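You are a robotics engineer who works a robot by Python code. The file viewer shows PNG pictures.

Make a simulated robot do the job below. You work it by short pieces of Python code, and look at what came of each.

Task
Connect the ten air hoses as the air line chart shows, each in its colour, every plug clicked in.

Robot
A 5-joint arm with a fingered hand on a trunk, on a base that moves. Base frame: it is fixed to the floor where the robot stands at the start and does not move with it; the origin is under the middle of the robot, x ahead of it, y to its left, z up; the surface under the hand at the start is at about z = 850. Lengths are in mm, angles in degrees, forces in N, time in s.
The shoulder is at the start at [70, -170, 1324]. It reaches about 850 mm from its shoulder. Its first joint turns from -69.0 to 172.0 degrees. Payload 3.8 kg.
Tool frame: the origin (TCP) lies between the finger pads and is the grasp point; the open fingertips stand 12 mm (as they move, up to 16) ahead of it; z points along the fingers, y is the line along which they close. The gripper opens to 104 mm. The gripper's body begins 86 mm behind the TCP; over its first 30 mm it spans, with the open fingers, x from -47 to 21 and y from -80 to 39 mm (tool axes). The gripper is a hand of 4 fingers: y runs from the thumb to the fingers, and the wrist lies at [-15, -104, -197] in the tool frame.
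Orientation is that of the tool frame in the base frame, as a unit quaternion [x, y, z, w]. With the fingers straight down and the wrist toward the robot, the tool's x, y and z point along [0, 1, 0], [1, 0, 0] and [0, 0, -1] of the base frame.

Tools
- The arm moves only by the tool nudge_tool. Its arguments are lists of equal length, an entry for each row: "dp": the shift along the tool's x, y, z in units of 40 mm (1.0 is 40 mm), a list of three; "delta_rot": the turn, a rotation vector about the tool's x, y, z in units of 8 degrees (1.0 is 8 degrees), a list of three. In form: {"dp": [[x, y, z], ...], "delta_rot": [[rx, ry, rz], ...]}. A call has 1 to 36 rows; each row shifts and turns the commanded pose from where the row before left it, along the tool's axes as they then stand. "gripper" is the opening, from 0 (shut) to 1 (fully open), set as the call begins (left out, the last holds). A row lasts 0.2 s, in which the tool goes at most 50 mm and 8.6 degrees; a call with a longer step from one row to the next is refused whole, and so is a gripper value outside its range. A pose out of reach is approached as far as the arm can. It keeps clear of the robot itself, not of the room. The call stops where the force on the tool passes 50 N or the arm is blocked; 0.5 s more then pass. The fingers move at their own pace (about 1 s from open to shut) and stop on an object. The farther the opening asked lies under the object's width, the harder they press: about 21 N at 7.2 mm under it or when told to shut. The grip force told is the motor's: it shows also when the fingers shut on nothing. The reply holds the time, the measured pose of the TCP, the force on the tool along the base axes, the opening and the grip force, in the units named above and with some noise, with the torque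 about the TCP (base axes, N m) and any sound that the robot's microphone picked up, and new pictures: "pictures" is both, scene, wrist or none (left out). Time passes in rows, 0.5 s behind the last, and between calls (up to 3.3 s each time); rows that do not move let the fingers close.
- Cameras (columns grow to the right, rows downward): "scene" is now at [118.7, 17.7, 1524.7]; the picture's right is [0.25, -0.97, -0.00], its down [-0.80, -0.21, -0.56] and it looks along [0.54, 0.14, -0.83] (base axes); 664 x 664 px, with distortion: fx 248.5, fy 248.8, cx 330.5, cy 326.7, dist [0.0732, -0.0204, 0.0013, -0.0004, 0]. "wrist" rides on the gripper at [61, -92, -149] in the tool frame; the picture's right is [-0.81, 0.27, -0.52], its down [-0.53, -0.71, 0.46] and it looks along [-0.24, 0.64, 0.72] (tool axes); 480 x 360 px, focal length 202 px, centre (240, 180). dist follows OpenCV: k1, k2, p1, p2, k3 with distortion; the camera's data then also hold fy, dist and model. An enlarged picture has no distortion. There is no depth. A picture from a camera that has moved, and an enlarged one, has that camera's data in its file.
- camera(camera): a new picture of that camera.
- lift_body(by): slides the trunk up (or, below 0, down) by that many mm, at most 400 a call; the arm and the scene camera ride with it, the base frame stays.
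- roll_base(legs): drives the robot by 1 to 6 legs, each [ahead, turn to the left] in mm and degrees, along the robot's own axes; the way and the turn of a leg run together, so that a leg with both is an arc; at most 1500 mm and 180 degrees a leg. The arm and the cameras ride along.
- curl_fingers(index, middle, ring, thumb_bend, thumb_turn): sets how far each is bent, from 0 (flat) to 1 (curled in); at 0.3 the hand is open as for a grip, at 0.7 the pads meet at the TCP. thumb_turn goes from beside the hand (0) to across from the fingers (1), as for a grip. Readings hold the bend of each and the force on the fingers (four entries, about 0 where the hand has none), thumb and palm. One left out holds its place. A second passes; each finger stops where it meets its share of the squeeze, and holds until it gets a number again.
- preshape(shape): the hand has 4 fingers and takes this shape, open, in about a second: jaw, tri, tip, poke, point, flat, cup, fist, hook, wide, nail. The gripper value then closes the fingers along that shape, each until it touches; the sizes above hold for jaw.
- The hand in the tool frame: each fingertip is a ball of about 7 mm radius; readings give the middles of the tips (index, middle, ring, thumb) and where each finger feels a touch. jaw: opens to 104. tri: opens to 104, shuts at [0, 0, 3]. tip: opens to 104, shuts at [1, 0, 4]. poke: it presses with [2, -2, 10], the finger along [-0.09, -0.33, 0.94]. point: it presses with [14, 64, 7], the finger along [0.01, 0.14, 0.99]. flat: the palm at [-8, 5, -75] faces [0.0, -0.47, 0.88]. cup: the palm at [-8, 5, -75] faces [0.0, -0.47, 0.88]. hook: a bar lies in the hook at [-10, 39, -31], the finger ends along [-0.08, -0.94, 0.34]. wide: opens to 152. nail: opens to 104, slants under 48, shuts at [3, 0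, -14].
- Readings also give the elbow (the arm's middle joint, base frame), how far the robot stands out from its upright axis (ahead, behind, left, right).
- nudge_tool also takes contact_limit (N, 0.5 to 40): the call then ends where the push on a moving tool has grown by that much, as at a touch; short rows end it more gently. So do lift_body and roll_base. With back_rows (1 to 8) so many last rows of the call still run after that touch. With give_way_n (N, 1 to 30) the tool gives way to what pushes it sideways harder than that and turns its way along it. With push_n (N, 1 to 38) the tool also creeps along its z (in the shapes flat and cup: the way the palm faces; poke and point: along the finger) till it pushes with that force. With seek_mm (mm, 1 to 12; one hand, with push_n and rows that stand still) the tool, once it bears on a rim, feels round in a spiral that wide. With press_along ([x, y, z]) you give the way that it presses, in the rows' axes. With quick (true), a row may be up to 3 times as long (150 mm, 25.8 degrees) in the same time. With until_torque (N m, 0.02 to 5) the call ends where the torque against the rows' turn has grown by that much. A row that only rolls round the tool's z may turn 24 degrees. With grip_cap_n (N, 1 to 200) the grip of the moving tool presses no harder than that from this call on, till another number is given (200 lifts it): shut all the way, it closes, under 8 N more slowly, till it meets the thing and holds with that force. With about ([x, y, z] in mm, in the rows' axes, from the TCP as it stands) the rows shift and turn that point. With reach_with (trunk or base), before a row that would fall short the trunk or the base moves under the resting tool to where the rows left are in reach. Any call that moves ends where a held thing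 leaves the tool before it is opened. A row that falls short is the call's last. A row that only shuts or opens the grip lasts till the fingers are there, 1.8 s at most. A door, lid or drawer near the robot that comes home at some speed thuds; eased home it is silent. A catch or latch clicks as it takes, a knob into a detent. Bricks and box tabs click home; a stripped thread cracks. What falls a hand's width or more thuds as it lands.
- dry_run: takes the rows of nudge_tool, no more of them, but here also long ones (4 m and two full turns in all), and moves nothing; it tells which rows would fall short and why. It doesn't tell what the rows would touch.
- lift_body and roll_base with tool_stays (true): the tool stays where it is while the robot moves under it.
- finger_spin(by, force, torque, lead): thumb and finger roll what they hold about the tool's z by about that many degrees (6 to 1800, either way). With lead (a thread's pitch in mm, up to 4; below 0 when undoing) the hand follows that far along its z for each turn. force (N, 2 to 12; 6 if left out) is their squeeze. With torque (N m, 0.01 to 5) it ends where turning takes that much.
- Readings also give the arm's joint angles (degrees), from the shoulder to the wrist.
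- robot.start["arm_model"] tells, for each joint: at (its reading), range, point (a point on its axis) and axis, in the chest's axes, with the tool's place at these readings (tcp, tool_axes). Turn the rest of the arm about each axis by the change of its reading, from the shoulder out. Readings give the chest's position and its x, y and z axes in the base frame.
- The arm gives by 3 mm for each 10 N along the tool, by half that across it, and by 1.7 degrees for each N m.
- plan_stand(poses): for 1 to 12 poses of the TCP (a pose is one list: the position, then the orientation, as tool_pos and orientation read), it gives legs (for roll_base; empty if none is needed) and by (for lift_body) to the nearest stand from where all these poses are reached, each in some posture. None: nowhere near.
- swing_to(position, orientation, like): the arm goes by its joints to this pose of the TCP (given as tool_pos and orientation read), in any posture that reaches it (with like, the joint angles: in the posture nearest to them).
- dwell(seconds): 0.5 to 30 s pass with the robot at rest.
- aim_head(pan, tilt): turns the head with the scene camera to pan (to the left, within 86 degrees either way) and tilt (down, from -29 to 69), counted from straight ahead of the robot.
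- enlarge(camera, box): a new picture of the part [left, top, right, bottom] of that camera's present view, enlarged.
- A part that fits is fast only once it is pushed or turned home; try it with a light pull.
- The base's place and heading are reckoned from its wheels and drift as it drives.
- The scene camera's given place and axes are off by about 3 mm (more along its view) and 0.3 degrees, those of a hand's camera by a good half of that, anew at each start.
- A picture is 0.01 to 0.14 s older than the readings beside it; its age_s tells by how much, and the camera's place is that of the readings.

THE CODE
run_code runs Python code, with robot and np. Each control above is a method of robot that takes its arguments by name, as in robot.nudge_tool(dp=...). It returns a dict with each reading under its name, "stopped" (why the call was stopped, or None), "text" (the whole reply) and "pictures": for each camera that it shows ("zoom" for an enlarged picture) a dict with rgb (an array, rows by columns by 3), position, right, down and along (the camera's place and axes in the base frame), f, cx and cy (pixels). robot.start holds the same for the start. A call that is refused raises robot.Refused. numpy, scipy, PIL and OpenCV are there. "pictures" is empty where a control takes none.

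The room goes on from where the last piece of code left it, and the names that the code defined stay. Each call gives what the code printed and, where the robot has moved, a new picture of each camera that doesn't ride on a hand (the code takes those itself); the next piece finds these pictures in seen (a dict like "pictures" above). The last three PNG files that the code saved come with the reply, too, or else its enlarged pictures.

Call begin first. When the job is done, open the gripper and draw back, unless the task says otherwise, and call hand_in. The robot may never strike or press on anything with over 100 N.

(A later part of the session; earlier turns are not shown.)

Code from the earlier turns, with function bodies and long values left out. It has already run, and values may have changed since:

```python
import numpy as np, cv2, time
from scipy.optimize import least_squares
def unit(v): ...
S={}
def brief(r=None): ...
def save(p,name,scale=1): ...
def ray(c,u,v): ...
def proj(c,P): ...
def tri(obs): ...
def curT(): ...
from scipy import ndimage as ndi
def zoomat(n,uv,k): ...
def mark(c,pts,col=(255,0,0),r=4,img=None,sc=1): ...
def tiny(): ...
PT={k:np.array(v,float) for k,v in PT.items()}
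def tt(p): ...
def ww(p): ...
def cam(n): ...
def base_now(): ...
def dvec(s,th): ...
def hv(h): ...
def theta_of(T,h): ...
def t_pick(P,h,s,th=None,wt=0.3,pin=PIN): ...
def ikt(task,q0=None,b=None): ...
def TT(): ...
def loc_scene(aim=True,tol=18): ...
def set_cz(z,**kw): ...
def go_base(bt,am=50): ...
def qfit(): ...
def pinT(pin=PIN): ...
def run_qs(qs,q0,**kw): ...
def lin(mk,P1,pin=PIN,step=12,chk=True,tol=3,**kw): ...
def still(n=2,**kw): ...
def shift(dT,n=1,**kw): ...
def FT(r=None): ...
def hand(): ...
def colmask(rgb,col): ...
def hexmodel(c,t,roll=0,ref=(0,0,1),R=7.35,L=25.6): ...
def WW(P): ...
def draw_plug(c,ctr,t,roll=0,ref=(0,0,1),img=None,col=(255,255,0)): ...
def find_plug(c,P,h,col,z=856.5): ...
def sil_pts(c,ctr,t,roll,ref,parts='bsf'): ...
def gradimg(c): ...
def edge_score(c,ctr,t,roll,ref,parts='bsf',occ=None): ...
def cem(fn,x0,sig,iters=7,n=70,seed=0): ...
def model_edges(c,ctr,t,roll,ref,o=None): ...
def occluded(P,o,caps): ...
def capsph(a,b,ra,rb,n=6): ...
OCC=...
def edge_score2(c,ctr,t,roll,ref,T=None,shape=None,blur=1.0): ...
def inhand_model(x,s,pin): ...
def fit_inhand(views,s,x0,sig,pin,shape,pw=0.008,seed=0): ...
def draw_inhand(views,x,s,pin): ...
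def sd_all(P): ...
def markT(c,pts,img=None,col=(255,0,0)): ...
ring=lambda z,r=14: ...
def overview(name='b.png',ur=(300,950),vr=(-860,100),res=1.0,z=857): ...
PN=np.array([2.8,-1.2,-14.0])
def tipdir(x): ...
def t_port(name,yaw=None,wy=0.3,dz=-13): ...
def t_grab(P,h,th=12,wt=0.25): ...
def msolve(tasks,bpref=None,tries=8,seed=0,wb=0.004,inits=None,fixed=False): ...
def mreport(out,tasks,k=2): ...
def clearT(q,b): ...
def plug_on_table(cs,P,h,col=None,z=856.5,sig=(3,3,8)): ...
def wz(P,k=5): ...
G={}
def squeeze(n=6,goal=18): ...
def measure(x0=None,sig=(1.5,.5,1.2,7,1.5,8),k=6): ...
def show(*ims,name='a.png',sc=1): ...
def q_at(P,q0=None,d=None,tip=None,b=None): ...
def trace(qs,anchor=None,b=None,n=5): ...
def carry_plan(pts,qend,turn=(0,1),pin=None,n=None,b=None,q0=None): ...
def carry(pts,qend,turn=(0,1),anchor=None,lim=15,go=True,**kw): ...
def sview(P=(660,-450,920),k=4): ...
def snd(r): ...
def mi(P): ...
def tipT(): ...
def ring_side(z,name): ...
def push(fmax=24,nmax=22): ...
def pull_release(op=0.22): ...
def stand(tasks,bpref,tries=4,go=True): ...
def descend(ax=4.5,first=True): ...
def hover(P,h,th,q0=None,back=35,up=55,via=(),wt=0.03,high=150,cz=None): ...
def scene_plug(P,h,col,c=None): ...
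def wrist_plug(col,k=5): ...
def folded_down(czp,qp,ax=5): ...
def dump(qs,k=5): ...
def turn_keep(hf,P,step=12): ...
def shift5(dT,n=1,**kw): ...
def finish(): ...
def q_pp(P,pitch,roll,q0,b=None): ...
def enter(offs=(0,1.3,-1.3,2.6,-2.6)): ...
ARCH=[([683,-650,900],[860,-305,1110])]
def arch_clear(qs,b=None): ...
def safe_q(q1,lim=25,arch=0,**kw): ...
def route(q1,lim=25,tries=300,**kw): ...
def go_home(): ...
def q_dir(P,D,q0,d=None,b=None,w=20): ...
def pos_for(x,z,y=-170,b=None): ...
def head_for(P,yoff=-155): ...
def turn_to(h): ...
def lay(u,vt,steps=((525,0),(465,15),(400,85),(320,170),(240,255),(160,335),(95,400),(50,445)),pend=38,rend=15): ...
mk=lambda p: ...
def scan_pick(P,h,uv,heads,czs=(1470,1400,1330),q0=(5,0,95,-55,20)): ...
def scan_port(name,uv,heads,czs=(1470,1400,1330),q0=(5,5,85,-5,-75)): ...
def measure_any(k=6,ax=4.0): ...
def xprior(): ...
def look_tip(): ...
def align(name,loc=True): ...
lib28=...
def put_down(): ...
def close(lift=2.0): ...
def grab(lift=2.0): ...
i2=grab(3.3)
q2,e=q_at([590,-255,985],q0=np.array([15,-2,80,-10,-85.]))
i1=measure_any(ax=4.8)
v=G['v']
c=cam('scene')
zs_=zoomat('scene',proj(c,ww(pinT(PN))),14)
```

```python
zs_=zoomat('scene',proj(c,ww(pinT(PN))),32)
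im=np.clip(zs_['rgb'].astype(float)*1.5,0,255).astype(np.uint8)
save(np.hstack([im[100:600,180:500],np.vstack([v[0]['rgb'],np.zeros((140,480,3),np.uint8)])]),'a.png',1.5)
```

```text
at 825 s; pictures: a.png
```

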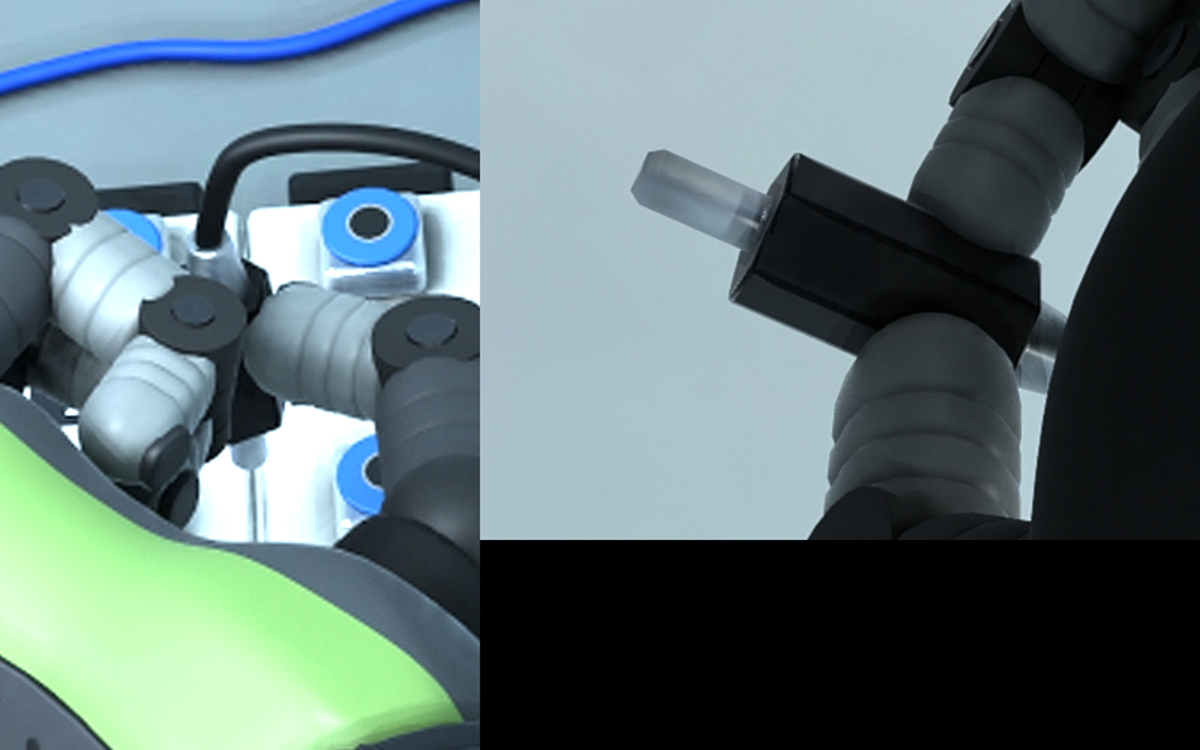

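```python
zw_=v[0]; Ti=np.linalg.inv(curT())
tp,e=tri([(zs_,250/1.5+180,460/1.5+100),(zw_,641/1.5-320,172/1.5)]); print((Ti@np.r_[tp,1])[:3],e)
o1,d1=ray(zw_,641/1.5-320,172/1.5); _,d2=ray(zw_,1045/1.5-320,350/1.5); nrm=np.cross(d1,d2)
o2,d3=ray(zs_,208/1.5+180,245/1.5+100); fe=o2+d3*((o1-o2)@nrm)/(d3@nrm); print((Ti@np.r_[fe,1])[:3],np.linalg.norm(fe-tp))
d=Ti[:3,:3]@unit(tp-fe); print(d,np.degrees(np.arctan2(d[2],d[0])),np.degrees(np.arcsin(d[1]))); print(G['tip'],G['d'])
```

```text
[33.76 -1.57 -4.41] [0.45 0.45]
[-6.98  2.87 -5.7 ] 40.995045003286684
[ 0.99 -0.11  0.03] 1.8188659165688807 -6.21896722201773
[34.85 -1.54 -3.35] [0.98 0.   0.22]
at 825 s; pictures: none, as the robot has not moved
```

```python
for L in (48,49):
    b_=(tp-o2)@d3; t_=b_-np.sqrt(L*L-(np.linalg.norm(tp-o2)**2-b_**2)); fe=o2+d3*t_
    d=Ti[:3,:3]@unit(tp-fe); print((Ti@np.r_[fe,1])[:3],(fe-o1)@unit(nrm),np.degrees(np.arctan2(d[2],d[0])),np.degrees(np.arcsin(d[1])))
```

```text
[-13.43   0.66 -12.9 ] -1.0022525014871055 10.200498805125607 -2.671176744050655
[-14.28   0.37 -13.85] -1.1345685270985424 11.118296951481865 -2.2760922656846914
at 825 s; pictures: none, as the robot has not moved
```

```python
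G['x']=np.array([6.3,-0.1,3.2,11,-0.5,22]); G['tip'],G['d']=tipdir(G['x'])
lin(mi,PT['B2']+[-30,10,55],pin=G['tip'])
i1=align('B2'); i2,i3=finish(); show(i1,i2,i3)
```

```text
inhand [ 5.73  0.2   1.34 16.1   1.79 19.13] score 0.52 [0.48, 0.52, 0.51, 0.52, 0.49] touch [[3.2, 4.8, -11.9], [3.3, -8.3, -15.4]]
frame: n 3 shift [-0.08 -0.52 -0.28 -0.07] rms 0.09
final clear {'hand-blocks': 2, 'self': 24} yh 72
side 0.4 depth 0.3 z 5.8 ring True sc 0.54 [ 6.5   0.12 -0.39 16.    1.88 19.91] [ 0.  0. -1.]
  side 0.4 depth 0.6 z 5.8 ring True sc 0.56 n -0.6 th 16
  side -0.2 depth -3.1 z 2.9 ring True sc 0.56 n 1.0 th 17
  side 0.1 depth -1.6 z 1.8 ring True sc 0.53 n 1.6 th 17
probe 0 depth -2.1 [0.2  0.61 4.44]
  side -0.8 depth -1.6 z -0.5 ring True sc 0.55 n 3.3 th 18
  side 3.2 depth 3.3 z 2.1 ring True sc 0.43 n 3.0 th 7
  side -1.5 depth 1.4 z 2.2 ring True sc 0.55 n 2.1 th 9
probe 1.3 depth -5.3 [0.59 0.62 0.5 ]
Traceback (most recent call last):
  File "code112", line 4, in <module>
    i1=align('B2'); i2,i3=finish(); show(i1,i2,i3)
                          ~~~~~~^^
RuntimeError: not in the hole
at 843 s; pictures: scene, a.png
```

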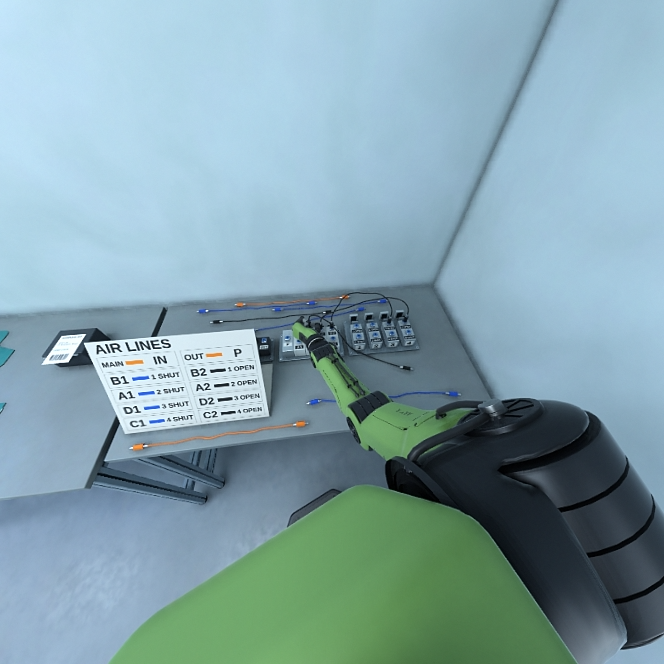

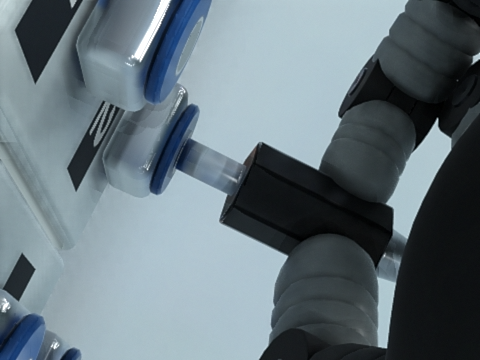

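```python
for i in range(4):
    r=shift5([0,0,-1.5]); r=still(2); print(tipT()-PT['B2'],FT())
    if FT()[2]>5: break
show(wz(tipT()+[0,0,14],5))
```

```text
[ 0.65  0.99 -4.67] [0.92 0.56 1.48]
[-0.27  1.38 -6.07] [0.29 0.51 2.57]
[ 0.07  0.15 -6.67] [ 0.43 -0.05  3.65]
[-1.62  0.76 -7.97] [-0.01 -0.22  4.74]
at 846 s; pictures: scene, a.png
```

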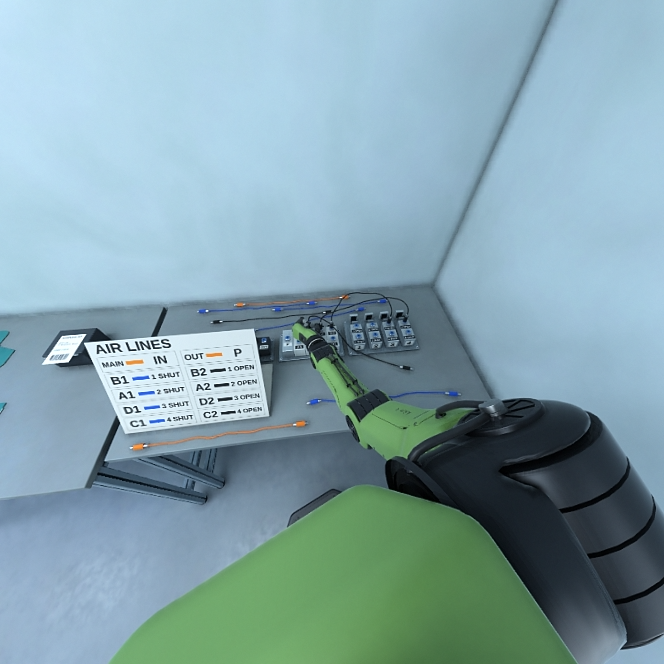

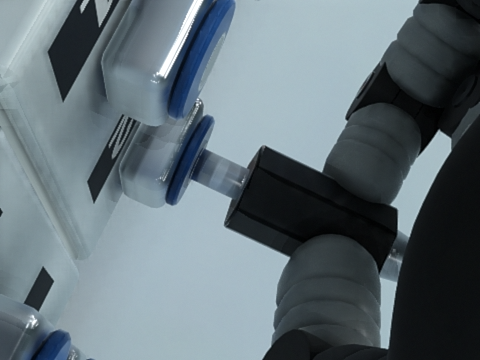

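```python
if push():
    i2=pull_release(); i3=wz(PT['B2']+[0,0,15],3); show(i2,i3)
    lin(mi,tipT()+[-50,0,50],pin=G['tip'],step=15); ARCH[0][1][1]=-262
    sh=overview(ur=(330,950),vr=(-860,-150))
else: show(wz(tipT()+[0,0,14],5))
```

```text
-8.6:7(-0,-0) -10.7:8(-1,-0) -11.1:11(-2,-0) -10.4:12(-2,0) -10.8:14(-2,-0) -11.9:16(-1,0) -11.5:17(-0,1) -13.0:17(-1,1) -13.4:18(-1,0) -14.3:20(-2,1) -15.3:21(-1,0) -15.3:22(-2,0) -16.8:23(-1,1) -19.7:23(-2,0) -20.8:23(-1,-0) -21.5:24(-2,-1) -23.5:23(-1,-1) grip 6.6 21.2 [[3.6, 4.8, -13.6], None, None, [-3.3, -6.4, -15.6]]
at 862 s; pictures: scene, a.png
```

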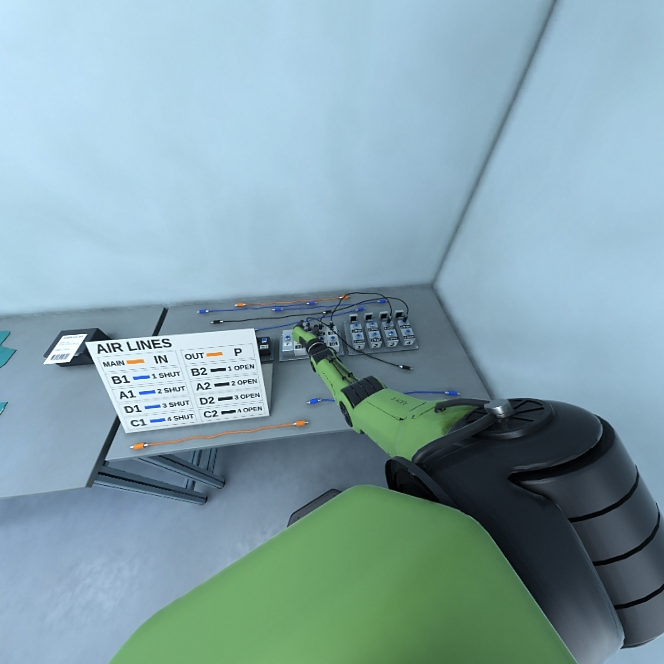

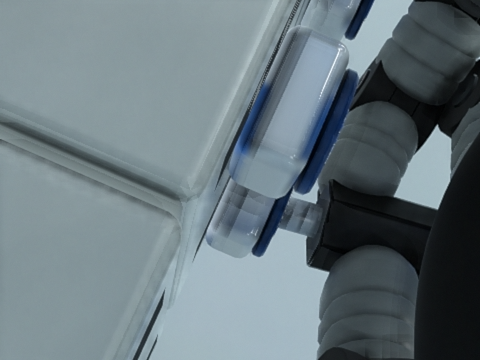

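```python
for i in range(10):
    F=FT()
    if F[2]<1.5: break
    shift5([0,0,min(4,max(1.2,F[2]*0.45))]); still(2)
print(tipT()-PT['B2'],FT()); hand(); print(S['r'].get('touch'))
a=wz(PT['B2']+[0,0,14],5); c=cam('scene'); b_=zoomat('scene',proj(c,ww(PT['B2']+[0,0,25])),20)
def vline(c,name,img=None):
    im=np.ascontiguousarray(c['rgb'].copy() if img is None else img); p=proj(c,WW([PT[name]-[0,0,1.5],PT[name]+[0,0,45]])).astype(int); cv2.line(im,tuple(p[0]),tuple(p[1]),(255,0,0),1); return im
show(vline(a,'B2'),vline(b_,'B2'),sc=1.4)
```

```text
[ -3.47   0.49 -20.04] [2.76 3.02 0.  ]
w 5.9 ff 20.3 fF [22.7, 0.0, 0.1, 0.0, 19.0, 0.0] tips [4.1, 9.2, -13.4] [-1.9, -11.6, -16.5]
[[2.9, 5.9, -13.6], None, None, [-0.6, -7.1, -16.7]]
at 867 s; pictures: scene, a.png
```

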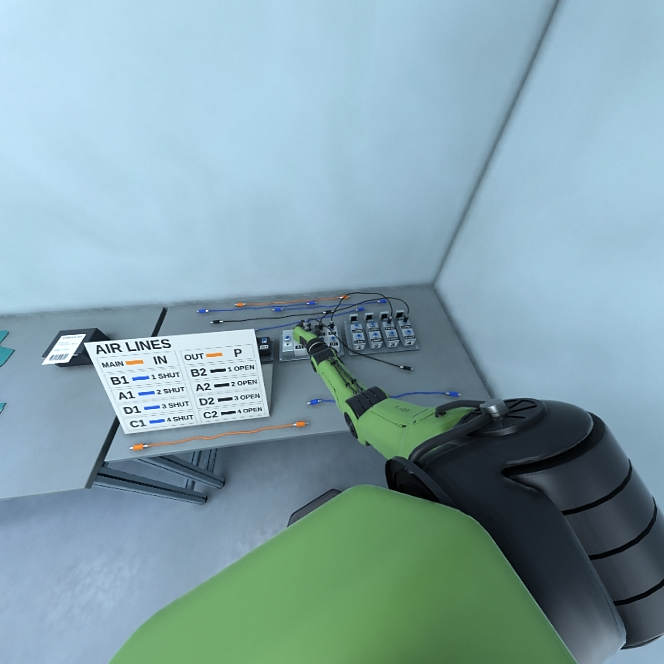

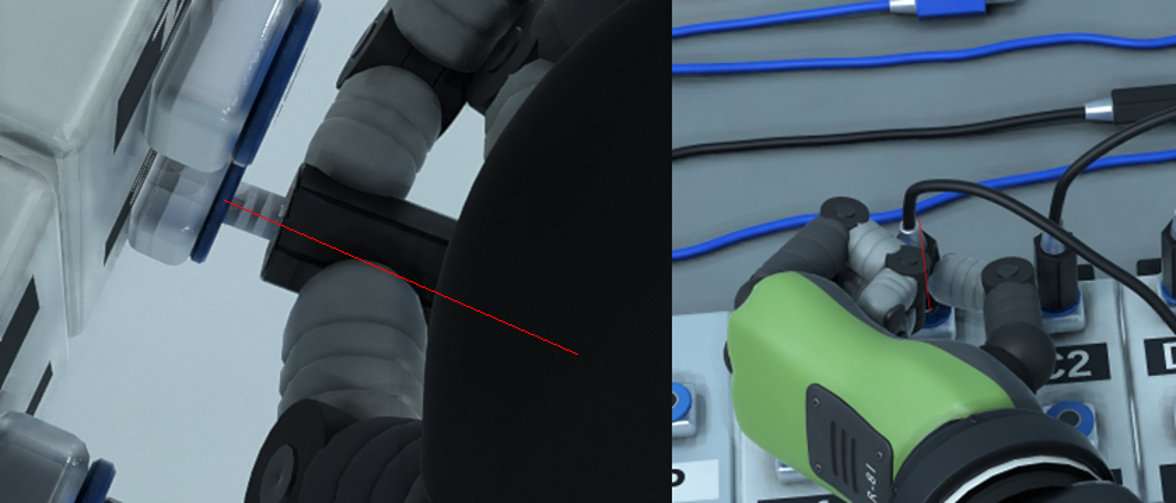

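```python
still(4,gripper=0.18); print(FT()); hand()
hd=unit(np.cross([0,0,-1],TT()[:3,1]))
shift5(-hd*4+[0,0,9],n=4,contact_limit=4); still(2); print(tipT()-PT['B2'],FT(),S['r']['stopped']); hand()
a=wz(PT['B2']+[0,0,16],5); c=cam('scene'); b_=zoomat('scene',proj(c,ww(PT['B2']+[0,0,25])),20)
show(vline(a,'B2'),vline(b_,'B2'),sc=1.4)
```

```text
[0.26 0.64 0.06]
w 19.1 ff 0.1 fF [0.0, 0.2, 0.0, 0.0, 0.0, 0.0] tips [3.5, 17.1, -13.1] [1.8, -17.3, -14.6]
[ -9.91   1.39 -11.33] [ 0.32  0.37 -0.11] None
w 19.1 ff 0.0 fF [0.1, 0.0, 0.1, 0.0, 0.0, 0.0] tips [3.5, 17.1, -13.1] [1.8, -17.3, -14.6]
at 871 s; pictures: scene, a.png
```

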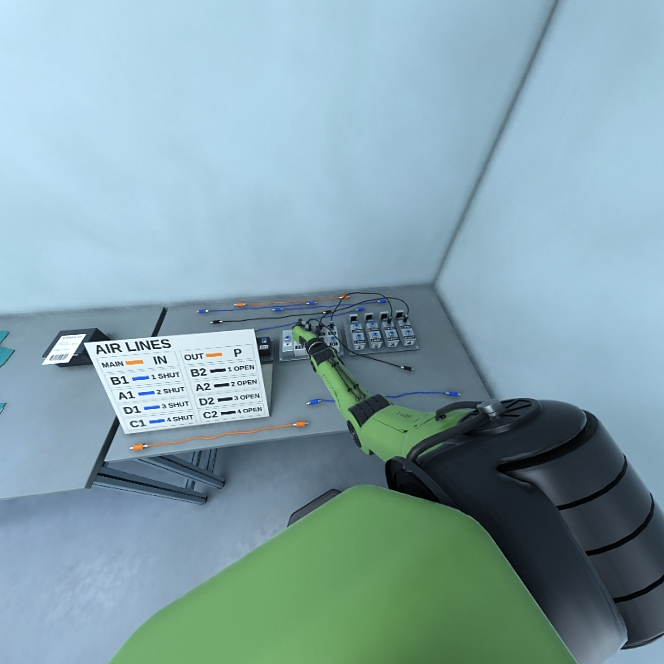

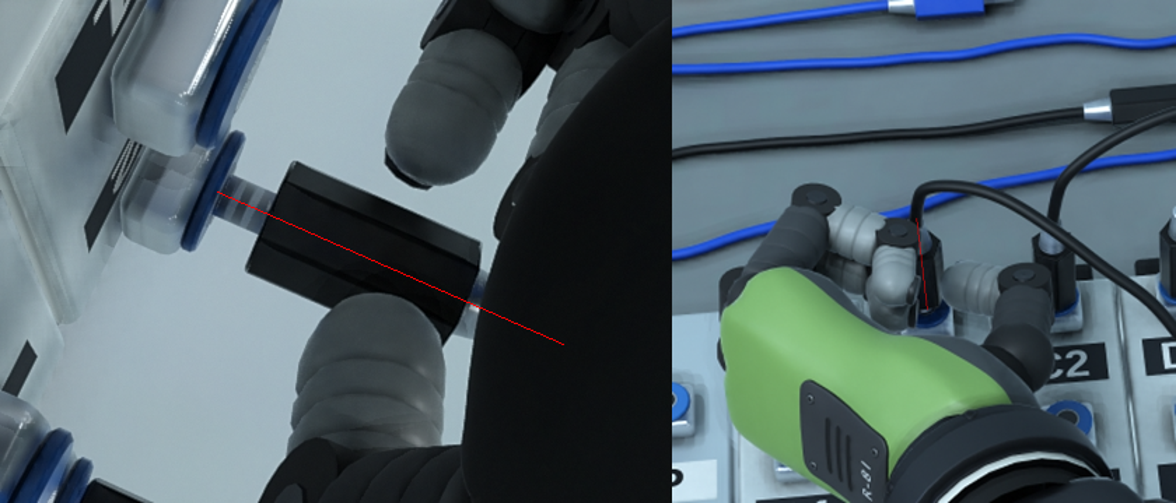

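```python
def regrip(name,depth,n=2.2):
    G['port']=name; G['x']=np.array([5.,-0.3,n,12,0,0]); G['tip'],G['d']=tipdir(G['x'])
    lin(mi,PT[name]-[0,0,depth+1.5],pin=G['tip'],step=2,chk=False,contact_limit=4); still(1); print(tipT()-PT[name],TT()[:3,:3]@G['d'],FT())
    still(8,gripper=0.0,grip_cap_n=8); still(4,gripper=0.0,grip_cap_n=200); hand(); F=FT(); print(F,S['r'].get('touch'))
    return vline(wz(PT[name]+[0,0,16],5),name)
i1=regrip('B2',6)
ok=push(fmax=18); show(i1,vline(wz(PT['B2']+[0,0,16],5),'B2'))
```

```text
[ 1.79  0.37 -6.46] [-0.  0. -1.] [-0.36  0.35 -0.11]
w 7.2 ff 20.6 fF [18.9, 0.0, 0.0, 0.1, 18.2, 0.0] tips [4.2, 8.8, -13.9] [2.9, -12.3, -15.3]
[0.2  0.59 0.89] [[3.6, 5.8, -14.4], None, None, [3.0, -6.8, -14.5]]
['heard: snap']
-7.8:3(-0,1) -9.2:5(0,1) -9.8:8(-0,1) -10.3:10(-0,-1) -10.9:12(-2,-1) -10.8:14(-1,-0) -11.3:17(-1,-2) -15.8:11(-1,-1) grip 7.2 21.3 [[3.9, 4.8, -15.3], None, None, [0.9, -6.4, -15.7]]
at 884 s; pictures: scene, a.png
```

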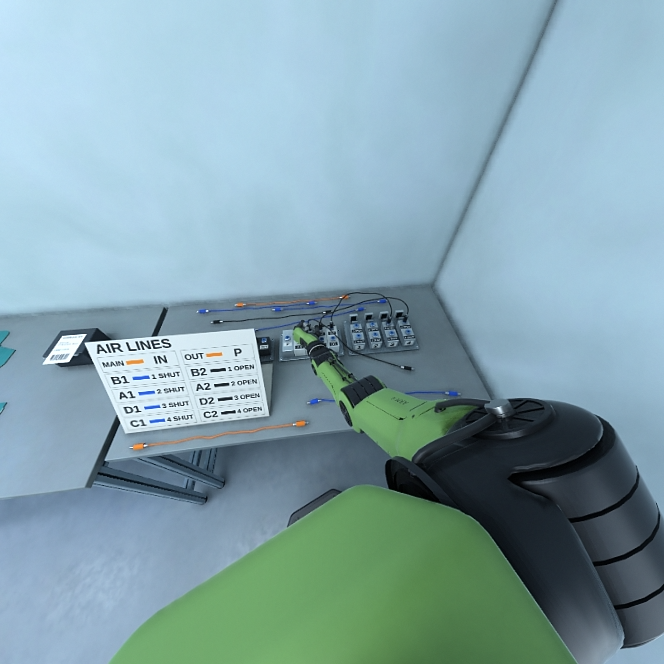

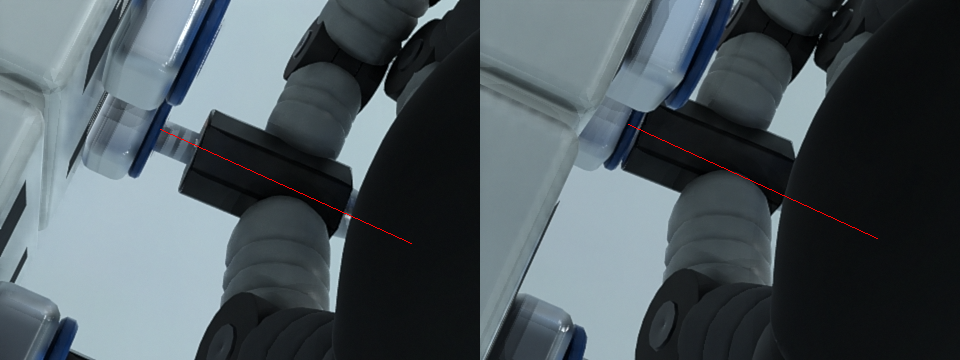

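```python
lib29 = r'''
def vline(c,name,img=None):
    im=np.ascontiguousarray(c['rgb'].copy() if img is None else img); p=proj(c,WW([PT[name]-[0,0,1.5],PT[name]+[0,0,45]])).astype(int); cv2.line(im,tuple(int(a) for a in p[0]),tuple(int(a) for a in p[1]),(255,0,0),1); return im
def regrip(name,depth,n=2.2):
    G['port']=name; G['x']=np.array([5.,-0.3,n,12,0,0]); G['tip'],G['d']=tipdir(G['x'])
    lin(mi,PT[name]-[0,0,depth+1.5],pin=G['tip'],step=2,chk=False,contact_limit=4); still(1); print(tipT()-PT[name],TT()[:3,:3]@G['d'],FT())
    still(8,gripper=0.0,grip_cap_n=8); still(4,gripper=0.0,grip_cap_n=200); hand(); F=FT(); print(F,S['r'].get('touch'))
    return vline(wz(PT[name]+[0,0,16],5),name)
def unload():
    for i in range(10):
        F=FT()
        if F[2]<1.5: break
        shift5([0,0,min(4,max(1.2,F[2]*0.45))]); still(2)
def enter(offs=(0,1.3,-1.3,2.6,-2.6)):
    name=G['port']; acc=0; ed_all=[]
    for k,off in enumerate(offs):
        for it in range(4):
            es,ed,dz,sd,w,okr,s=look_tip(); ed_all.append(ed+acc)
            mv=np.mean(ed_all[-3:])+off-acc; tilt=np.degrees(np.arccos(-(TT()[:3,:3]@G['d'])[2]))
            print('  side %.1f depth %.1f z %.1f ring %s sc %.2f n %.1f th %.0f tilt %.1f'%(es,ed,dz,okr,s,G['x'][2],G['x'][3],tilt))
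            if s<0.4 or G['x'][3]<2: show(G['img']); raise RuntimeError('poor fit or pivoted plug')
            if abs(es)<0.5 and abs(mv)<0.7 and dz<4.5 and tilt<3: break
            dv=sd*es+w*mv+[0,0,2.0-dz]
            if tilt>2.5: lin(mi,tipT()+dv,pin=G['tip'],step=2,chk=False)
            else: shift5(dv,n=2)
            acc+=mv; still(1)
        z0=tipT()[2]-911
        r=shift5([0,0,-(z0+9)],n=9,contact_limit=2.5); still(2); dz=tipT()[2]-911
        for j in range(3):
            if dz<-6 or FT()[2]>2.6: break
            r=shift5([0,0,-1.6]); still(2); dz=tipT()[2]-911
        print('probe',off,'depth %.1f'%dz,FT())
        if dz<-5.0: return True
        shift5([0,0,2.0-dz+0.5*max(0,FT()[2])],n=3); still(1)
    return False
def finish():
    name=G['port']
    if not enter(): show(G['img']); raise RuntimeError('not in the hole')
    if not push(fmax=17.5,nmax=12):
        unload(); show(G['img'],vline(wz(PT[name]+[0,0,14],5),name)); raise RuntimeError('no click')
    i2=pull_release(); return i2,wz(PT[name]+[0,0,15],3)
'''
open('lib29.py','w').write(lib29); exec(lib29)
i2=pull_release(op=0.2); i3=wz(PT['B2']+[0,0,15],3); show(i2,i3)
lin(mi,tipT()+[-50,0,50],pin=G['tip'],step=15); ARCH[0][1][1]=-262
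sh=overview(ur=(330,950),vr=(-860,-150))
```

```text
pull [ 2.73  1.83 -4.04] rose 2.1 []
away [ 1.13 -0.15  0.3 ]
at 902 s; pictures: scene, a.png, b.png
```

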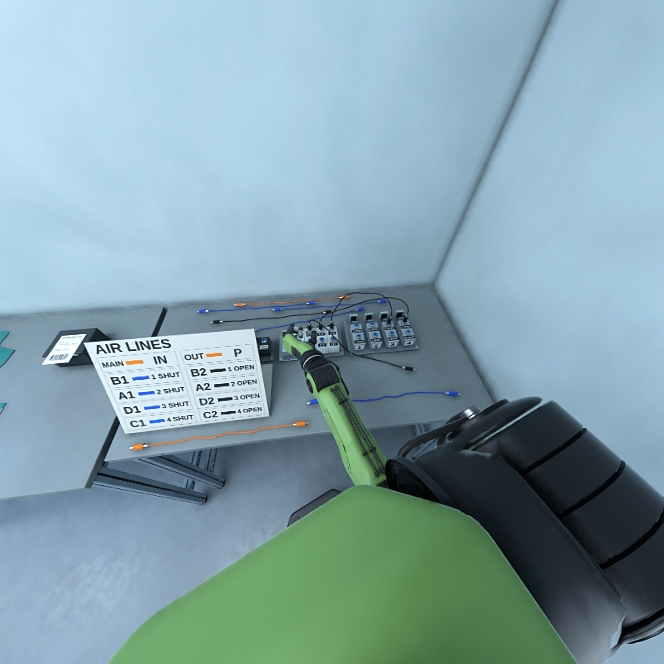

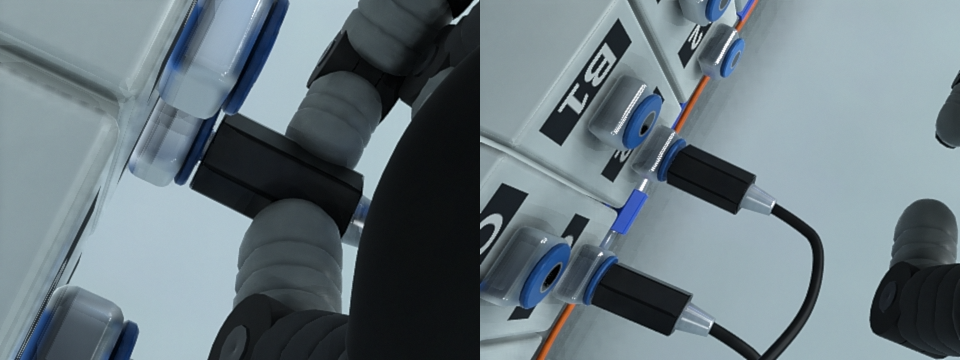

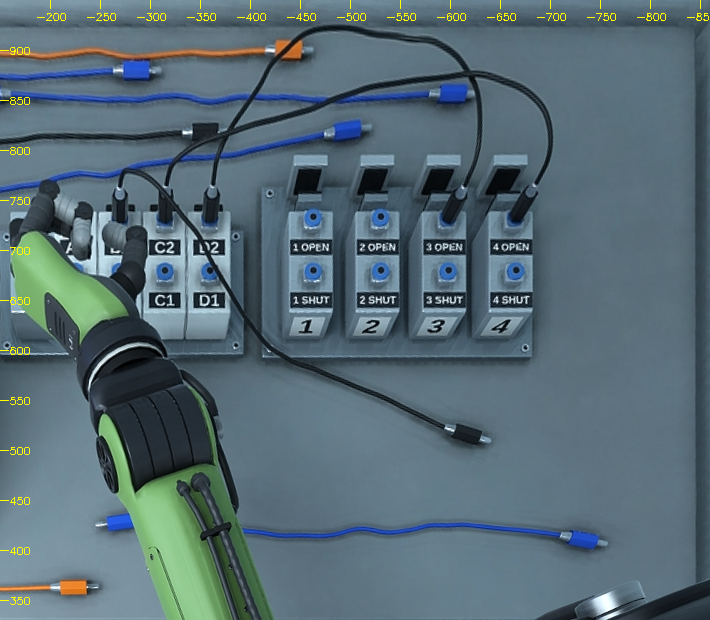

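```python
lib30 = r'''
def folded_down(czp,qp,ax=5):
    b=base_now(); b[3]=czp; Pg=G['P']-hv(G['h'])*ax
    qg,e=ikt(t_pick(Pg+[0,0,12],G['h'],1,G['th'],wt=0.03,pin=PN),qp+[-2,0,6,-4,0],b); print('grasp posture',qg,e)
    if e>2 or qg[2]<18: raise RuntimeError('bad posture')
    set_cz(min(1478,czp+40)); safe_q(qg,lim=8); print(S['q'],pinT(PN)-Pg)
    set_cz(S['C'][2,3]-(pinT(PN)[2]-Pg[2]-13),contact_limit=5)
    if S['r']['stopped']: brief(); raise RuntimeError('touch')
    descend(ax=ax,first=False)
def folded_hover(P,h,th,czp,qp):
    G.update(P=np.array([P[0],P[1],856.5]),h=h,th=th); set_cz(1478)
    b=base_now(); b[3]=czp; dz=1478-czp
    qg,e=ikt(t_pick(G['P']-hv(h)*35+[0,0,max(5,58-dz)],h,1,th,wt=0.01,pin=PN),qp+[-2,0,6,-4,0],b); print('hover',qg,e)
    qv,_=q_pp(np.array([P[0]-10,P[1]+30,985.]),10,qg[4],np.array([10,0,100,-100,qg[4]]))
    route(qv,gripper=0.25); route(qg,lim=15); still(2,gripper=0.25); print(pinT(PN)-G['P'])
def unfold(anchor,Pend,mid=None):
    set_cz(1478); p=pinT(PN); mid=np.array([p[0]+10,p[1]+25,950.]) if mid is None else np.array(mid,float)
    qa_,e=q_pp(mid,25,-125,np.array([0,0,100,-75,-125.])); carry([],qa_,anchor=anchor)
    q2,e=q_at(Pend,q0=np.array([0,5,91,-20,-79.])); carry([(mid+np.array(Pend))/2+[0,0,30]],q2,anchor=anchor); hand()
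'''
open('lib30.py','w').write(lib30); exec(lib30)
Pp,h,i1=scene_plug([517,-615],-107,'black')
go_home()
tg=t_grab(Pp,h,22); tp=t_port('1O',70,0.03)
o=msolve([tg,tp],bpref=[120,-440,5,1440],tries=4); mreport(o,[tg,tp],2); tiny()
```

```text
scene plug [ 516.53 -615.86  856.5 ] -107.2 0.61
cost 0.9 b [  67. -354.    6. 1405.] q [  38.   10.   28. -108. -158.] yh 163 err 0.2 {'hand-table': 0, 'arm-blocks': 38} {}
cost 0.9 b [  67. -354.    6. 1422.] q [  7.  -4.  67.   8. -87.] yh 60 err 0.3 {'hand-blocks': 9, 'self': 10} {}

cost 0.9 b [  68. -351.    6. 1404.] q [  38.   10.   28. -108. -159.] yh 163 err 0.2 {'hand-table': 0, 'arm-blocks': 38} {}
cost 0.9 b [  68. -351.    6. 1345.] q [  3.  -4.  87.  -9. -87.] yh 60 err 0.3 {'hand-blocks': 9, 'self': 10} {}
at 907 s; pictures: scene, t.png
```

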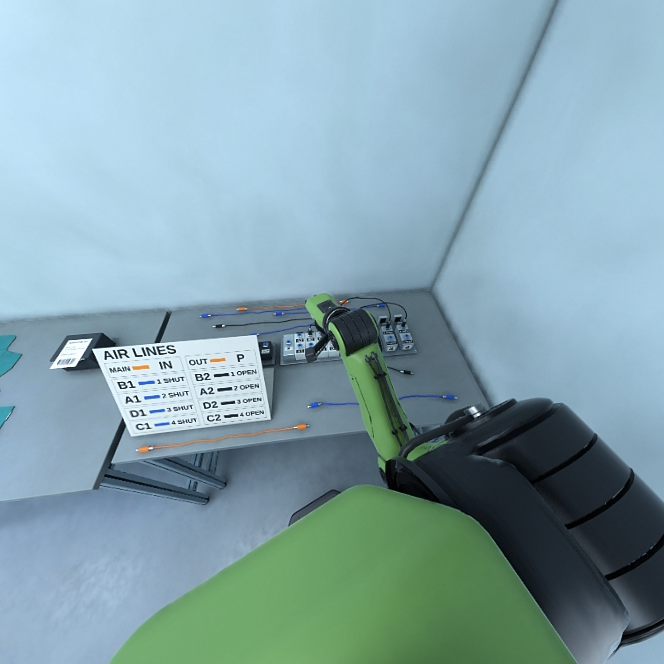

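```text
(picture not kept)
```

```python
go_base([95,-365,7]); loc_scene()
o=msolve([tg,tp],fixed=True,tries=2); mreport(o,[tg,tp],1); (czp,qp),(czi,qi)=o[0][2]
folded_hover(Pp,h,22,czp,qp); i2=wrist_plug('black'); show(i1,i2)
```

```text
legs [[0.0, -48.0], [127.0, 0.0], [0.0, 34.0]]
base [  97.98 -362.72    7.73 1477.05]
frame: n 13 shift [ 1.3   1.71 -0.03  0.16] rms 0.04
cost 2.4 b [  96. -363.    8. 1441.] q [  34.    9.   28. -104. -156.] yh 163 err 0.5 {'hand-table': 0, 'arm-blocks': 36} {}
cost 2.4 b [  96. -363.    8. 1377.] q [ -1.  -4.  86.  -3. -88.] yh 61 err 0.3 {'hand-blocks': 9, 'self': 11} {}

hover [  33.11    6.66   34.22 -109.79 -153.34] 0.00798247620438047
[ 9.63 35.49 56.38]
wrist plug [ 517.03 -616.56  856.5 ] -107.3 0.57 moved [ 0.5 -0.7  0. ]
at 922 s; pictures: scene, a.png
```

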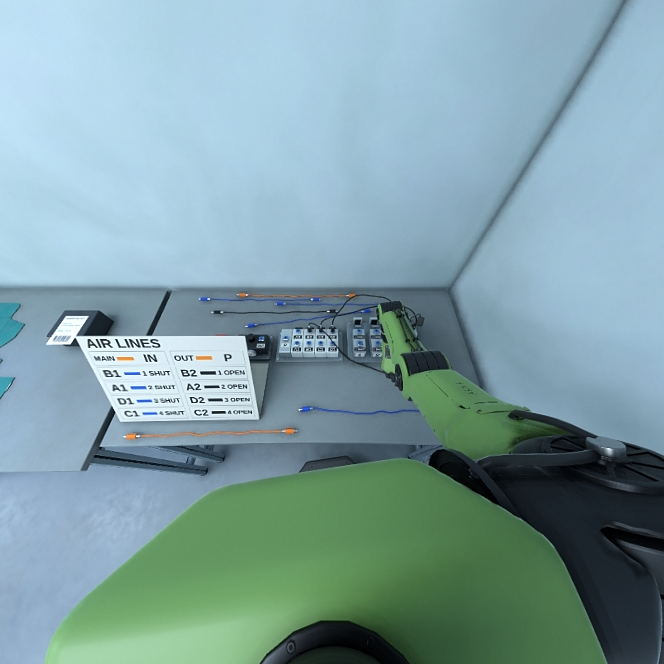

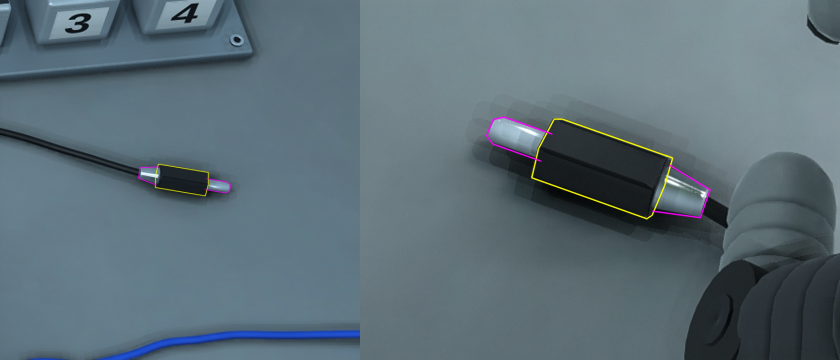

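```python
src=open('lib18.py').read().replace("or ad>365 or","or ad>max(365,0 if anchor is None else np.linalg.norm(pinT(PN-20*DN)-PT[anchor]-[0,0,37])+4) or"); open('lib18.py','w').write(src); exec(src)
folded_down(czp,qp); i1=grab(0.8)
x=G['x']
if x[2]>2: G['x']=np.r_[x[0],-.5,4.5,12,1,0]; G['tip'],G['d']=tipdir(G['x'])
unfold('B2',[610,-470,1000]); i2=measure_any(ax=G['x'][0]); show(i1,i2,sview((660,-450,950),4))
```

```text
grasp posture [  32.55    9.1    32.15 -107.56 -154.95] 0.05601312519649207
[  33.2    9.2   31.  -107.1 -154.7] [ 1.21 -0.57 49.2 ]
above [-0.9  -0.37  8.83] theta 23.4 y [-0.96  0.3   0.01] want [-0.95  0.3   0.  ]
down [1.05 1.62 0.86] [-0.36 -0.25  3.75] [2.2, 0.0, 0.0, 0.0, 1.7, 0.0] [[-2.2, 18.7, -8.0], None, None, [-1.7, -23.1, -8.0]]
close at [-1.63  0.85  2.35] [-0.1   0.33  0.01]
w 7.8 ff 8.6 fF [8.3, 0.0, 0.0, 0.0, 7.1, 0.0] tips [4.0, 9.9, -14.0] [2.6, -13.8, -14.9]
w 6.5 ff 9.7 fF [10.3, 0.0, 0.0, 0.0, 9.5, 0.1] tips [4.2, 9.2, -13.3] [2.6, -13.8, -14.9]
inhand [ 7.69 -0.04  4.27 18.69  1.17  5.29] score 0.56 [0.56, 0.54, 0.49, 0.54, 0.52] touch [[2.8, 3.6, -10.3], [4.0, -9.0, -10.2]]
carry rows 17 poserr 0 anchor 363 {'hand-table': 49, 'arm-blocks': 93, 'hand-blocks': 51, 'self': 48}
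carry rows 14 poserr 0 anchor 326 {'hand-table': 67, 'hand-blocks': 74, 'self': -18}
w 6.4 ff 8.9 fF [11.1, 0.0, 0.0, 0.1, 9.6, 0.0] tips [3.8, 9.2, -13.8] [3.1, -14.4, -14.6]
inhand [ 6.7  -1.18  7.82 14.51  2.87  3.  ] score 0.54 [0.54, 0.35, 0.33, 0.27, 0.35] touch [[0.9, 4.0, -9.1], [3.0, -9.0, -11.6]]
at 947 s; pictures: scene, a.png
```

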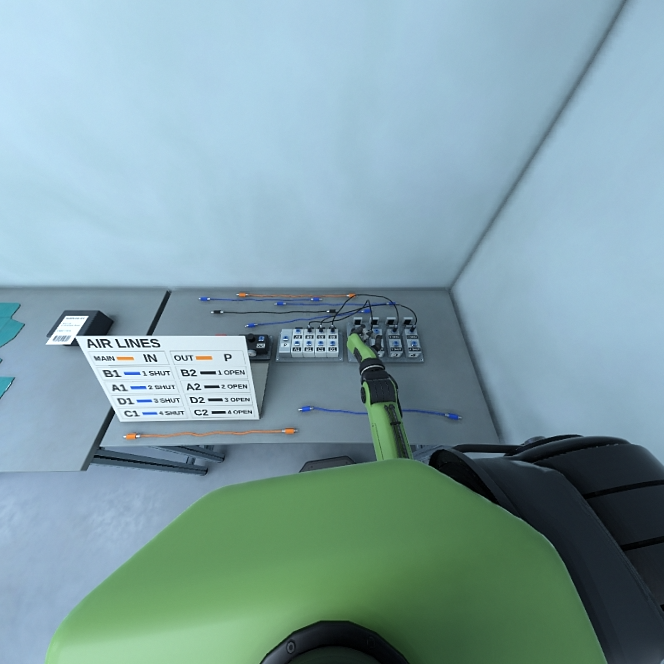

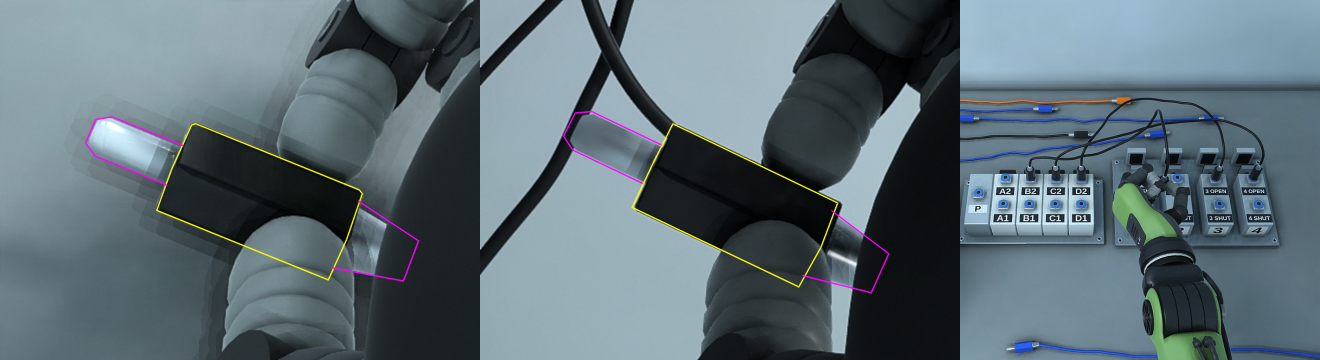

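```python
set_cz(1440)
i1=align('1O'); i2,i3=finish(); show(i1,i2,i3)
lin(mi,tipT()+[-50,0,30],pin=G['tip'],step=15)
save(sview((680,-450,950),4),'b.png')
```

```text
inhand [ 5.9   0.18  4.91 11.17  0.13  1.75] score 0.52 [0.52, 0.5, 0.34, 0.49, 0.4] touch [[-0.3, 3.3, -9.2], [1.7, -9.3, -10.5]]
frame: n 4 shift [-0.42  0.43 -0.47  0.09] rms 0.14
final clear {'hand-table': 31, 'hand-blocks': 10, 'self': 13} yh 61
ring width 21.900000000000002
side -0.5 depth -3.7 z 6.9 ring False sc 0.48 [ 5.43 -0.55  6.91 14.6   0.37  2.67] [ 0.06 -0.03 -1.  ]
ring width 22.0
  side -1.3 depth -4.9 z 7.5 ring False sc 0.52 n 6.7 th 18 tilt 6.8
  side 1.1 depth 2.7 z 2.1 ring True sc 0.54 n 5.1 th 13 tilt 4.5
ring width 21.900000000000002
  side 1.1 depth 3.8 z 0.9 ring False sc 0.54 n 4.2 th 11 tilt 2.3
ring width 22.0
  side -0.7 depth -2.2 z 2.6 ring False sc 0.44 n 7.0 th 16 tilt 3.6
probe 0 depth -1.3 [ 0.69 -0.29  3.01]
  side 3.4 depth 1.8 z 2.0 ring True sc 0.39 n 7.4 th 9 tilt 7.4
Traceback (most recent call last):
  File "code122", line 3, in <module>
    i1=align('1O'); i2,i3=finish(); show(i1,i2,i3)
                          ~~~~~~^^
RuntimeError: poor fit or pivoted plug
at 962 s; pictures: scene, a.png
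```

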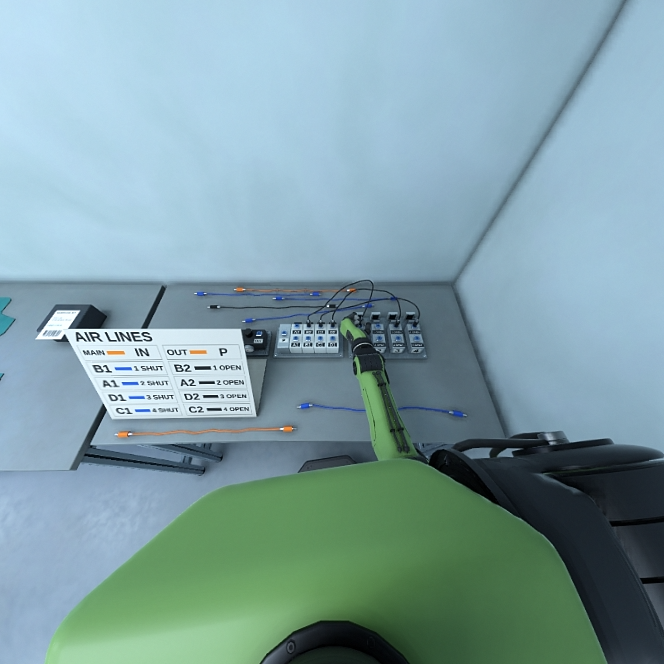

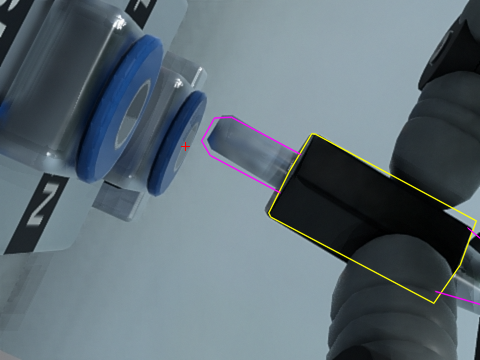

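```python
lib31 = r'''
def refine_inhand(view,x,x0,sig,its=(7,5,3,2.5,2.5)):
    z,T=view; x=np.array(x,float); x0=np.array(x0,float); sig=np.array(sig,float); o=tt(z['position'])
    if 'L' not in z: z['L']=np.log(cv2.GaussianBlur(z['rgb'].astype(np.float32),(0,0),1.1)+25)
    caps=OCC['nail'].copy(); caps[:,:3]=caps[:,:3]@T[:3,:3].T+T[:3,3]
    def frame(x):
        c,d,ref=inhand_model(x,1,PN); c=T[:3,:3]@c+T[:3,3]; d=T[:3,:3]@d; ref=T[:3,:3]@ref
        n=unit(np.cross(d,ref)); return c,d,ref,np.c_[d,n,np.cross(n,d)]
    for W_ in its:
        c,d,ref,B=frame(x); P,D,W=model_edges(z,c,d,x[5],ref,o); k=~occluded(P,o,caps); P,D,W=P[k],D[k],W[k]
        Lc=(P-c)@B; body=np.abs(Lc[:,0])<12.9
        A=proj(z,WW(P)); t=proj(z,WW(P+D*.1))-A; t/=np.linalg.norm(t,axis=1)[:,None]+1e-9; N=np.c_[t[:,1],-t[:,0]]
        ss=np.arange(-W_-1,W_+1.01,.25); U=(A[:,None,:]+ss[None,:,None]*N[:,None,:]-.5).astype(np.float32)
        pr=cv2.remap(z['L'],U[...,0],U[...,1],cv2.INTER_LINEAR,borderMode=cv2.BORDER_REPLICATE)
        g=np.linalg.norm(pr[:,8:]-pr[:,:-8],axis=2)/2; sm=ss[4:-4]; gw=g*np.exp(-.5*(sm/(W_*1.2))**2)
        j=gw.argmax(1); off=sm[j]; gm=g[np.arange(len(j)),j]; w=np.sqrt(W*gm/(gm+0.08))*(gm>0.025)*(np.abs(off)<W_-.1)
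        tgt=A+off[:,None]*N; r0=x[5]
        def f(y):
            c,d,ref,B=frame(y); a=np.radians(y[5]-r0); L2=Lc.copy()
            L2[body,1]=np.cos(a)*Lc[body,1]-np.sin(a)*Lc[body,2]; L2[body,2]=np.sin(a)*Lc[body,1]+np.cos(a)*Lc[body,2]
            e=((proj(z,WW(c+L2@B.T))-tgt)*N).sum(1); e=np.sign(e)*np.sqrt(2*(np.sqrt(1+e*e)-1))
            return np.r_[w*e/2.0,(y-x0)/sig]
        s=least_squares(f,x,x_scale=[1,1,1,4,4,10]); x=s.x
    c,d,ref,B=frame(x); return x,edge_score2(z,c,d,x[5],ref,T,'nail',1.3)
def fit2(v,x0,sig,xs=None):
    x0=np.array(x0,float); sg=np.array(sig,float)
    def fn(x):
        c,d,ref=inhand_model(x,1,PN); z,T=v
        return edge_score2(z,T[:3,:3]@c+T[:3,3],T[:3,:3]@d,x[5],T[:3,:3]@ref,T,'nail',3.5)-0.004*(((x-x0)/sg)**2).sum()/2
    xa,_=cem(fn,x0,sg*[1,.2,1,1,.2,1],iters=5,n=60)
    out=[refine_inhand(v,x,x0,sg) for x in ([xa] if xs is None else [xa,xs])]
    return max(out,key=lambda o:o[1])
def xprior():
    x=G['x']; return np.r_[x[0],-0.4,x[2],x[3],0.7,0 if x[2]>3.2 and abs(x[5])<10 else x[5]],(1.5,.2,2.0,6,0.6,6)
def ring_side(z,name):
    a=cv2.GaussianBlur(z['rgb'].astype(np.float32),(0,0),1.0); R,Gc,B=a[...,0],a[...,1],a[...,2]
    m=((B-R)/(B+R+20)>0.25)&((Gc-R)>0.2*(B-R))
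    o=tt(z['position']); P=PT[name]; w=unit(P-o); s=unit(np.cross(w,[0,0,1]))
    A=np.arange(-16,16,.1); Z=np.arange(-8,3,.1); AA,ZZ=np.meshgrid(A,Z)
    uv=proj(z,WW((P+AA[...,None]*s+ZZ[...,None]*np.array([0,0,1.])).reshape(-1,3))).reshape(AA.shape+(2,)).astype(np.float32)
    M=cv2.remap(m.astype(np.uint8),uv[...,0]-.5,uv[...,1]-.5,cv2.INTER_NEAREST)
    lab,n=ndi.label(ndi.binary_opening(M,iterations=2))
    for k in range(1,n+1):
        yy,xx=np.nonzero(lab==k); W=(xx.max()-xx.min())*.1; c=(A[xx.max()]+A[xx.min()])/2
        if 14.6<W<16.6 and abs(c)<3.5: return s*c,W
    return None
def look_tip():
    name=G['port']; z=wz(tipT()+[0,0,10],6); v=(z,TT())
    x,s=fit2(v,*xprior(),xs=G['x']); G['x']=x; G['tip'],G['d']=tipdir(x)
    rs=ring_side(z,name); w=unit((PT[name]-tt(z['position']))*[1,1,0]); sd=np.cross(w,[0,0,1])
    e=PT[name]+(rs[0] if rs else 0)-tipT()
    G['img']=mark(z,proj(z,ww(PT[name]+(rs[0] if rs else 0))),img=draw_inhand([v],x,1,PN)[0])
    return e@sd,e@w,-e[2],sd,w,rs is not None,s
def measure_any(k=6,ax=4.0):
    z=wz(pinT(PN+dvec(1,10)*10+[0,0,3]),k); v=(z,TT()); out=[]
    for n,ro,th in ((4.8,0,12),(1,25,11),(-1,-15,11),(1,10,0)):
        x,s=fit2(v,[ax,-0.4,n,th,0.7,ro],(2,.2,2,8,0.6,10)); out.append((s,x))
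    s,x=max(out,key=lambda o:o[0]); G['x']=x; G['tip'],G['d']=tipdir(x); G['v']=v
    print('inhand',x,'score %.2f'%s,[round(float(o[0]),2) for o in out],'touch',[t for t in (S['r'].get('touch') or []) if t])
    return draw_inhand([v],x,1,PN)[0]
'''
open('lib31.py','w').write(lib31); exec(lib31)
t=time.time(); i1=measure_any(ax=6); print(time.time()-t)
for i in range(3):
    print(look_tip()[:3],G['x'],G['tip'])
show(i1,G['img'],sc=1.3)
```

```text
inhand [ 5.58 -0.55  9.87  1.35  0.79  3.81] score 0.57 [0.57, 0.36, 0.22, 0.35] touch [[2.7, 3.5, -9.2], [3.3, -9.2, -10.3]]
4.245974063873291
(np.float64(3.882369603340137), np.float64(3.380262527335062), np.float64(3.3041925254290163)) [ 5.46 -0.49 10.11  0.83  0.68  3.03] [34.11 -1.32 -3.44]
(np.float64(3.889761144738995), np.float64(3.37903478464411), np.float64(3.3100457117569704)) [ 5.44 -0.49 10.14  0.76  0.68  2.95] [34.1  -1.31 -3.44]
(np.float64(3.8825042267126926), np.float64(3.367465805964954), np.float64(3.307221824634439)) [ 5.45 -0.48 10.14  0.78  0.68  2.98] [34.1  -1.31 -3.43]
at 963 s; pictures: a.png
```

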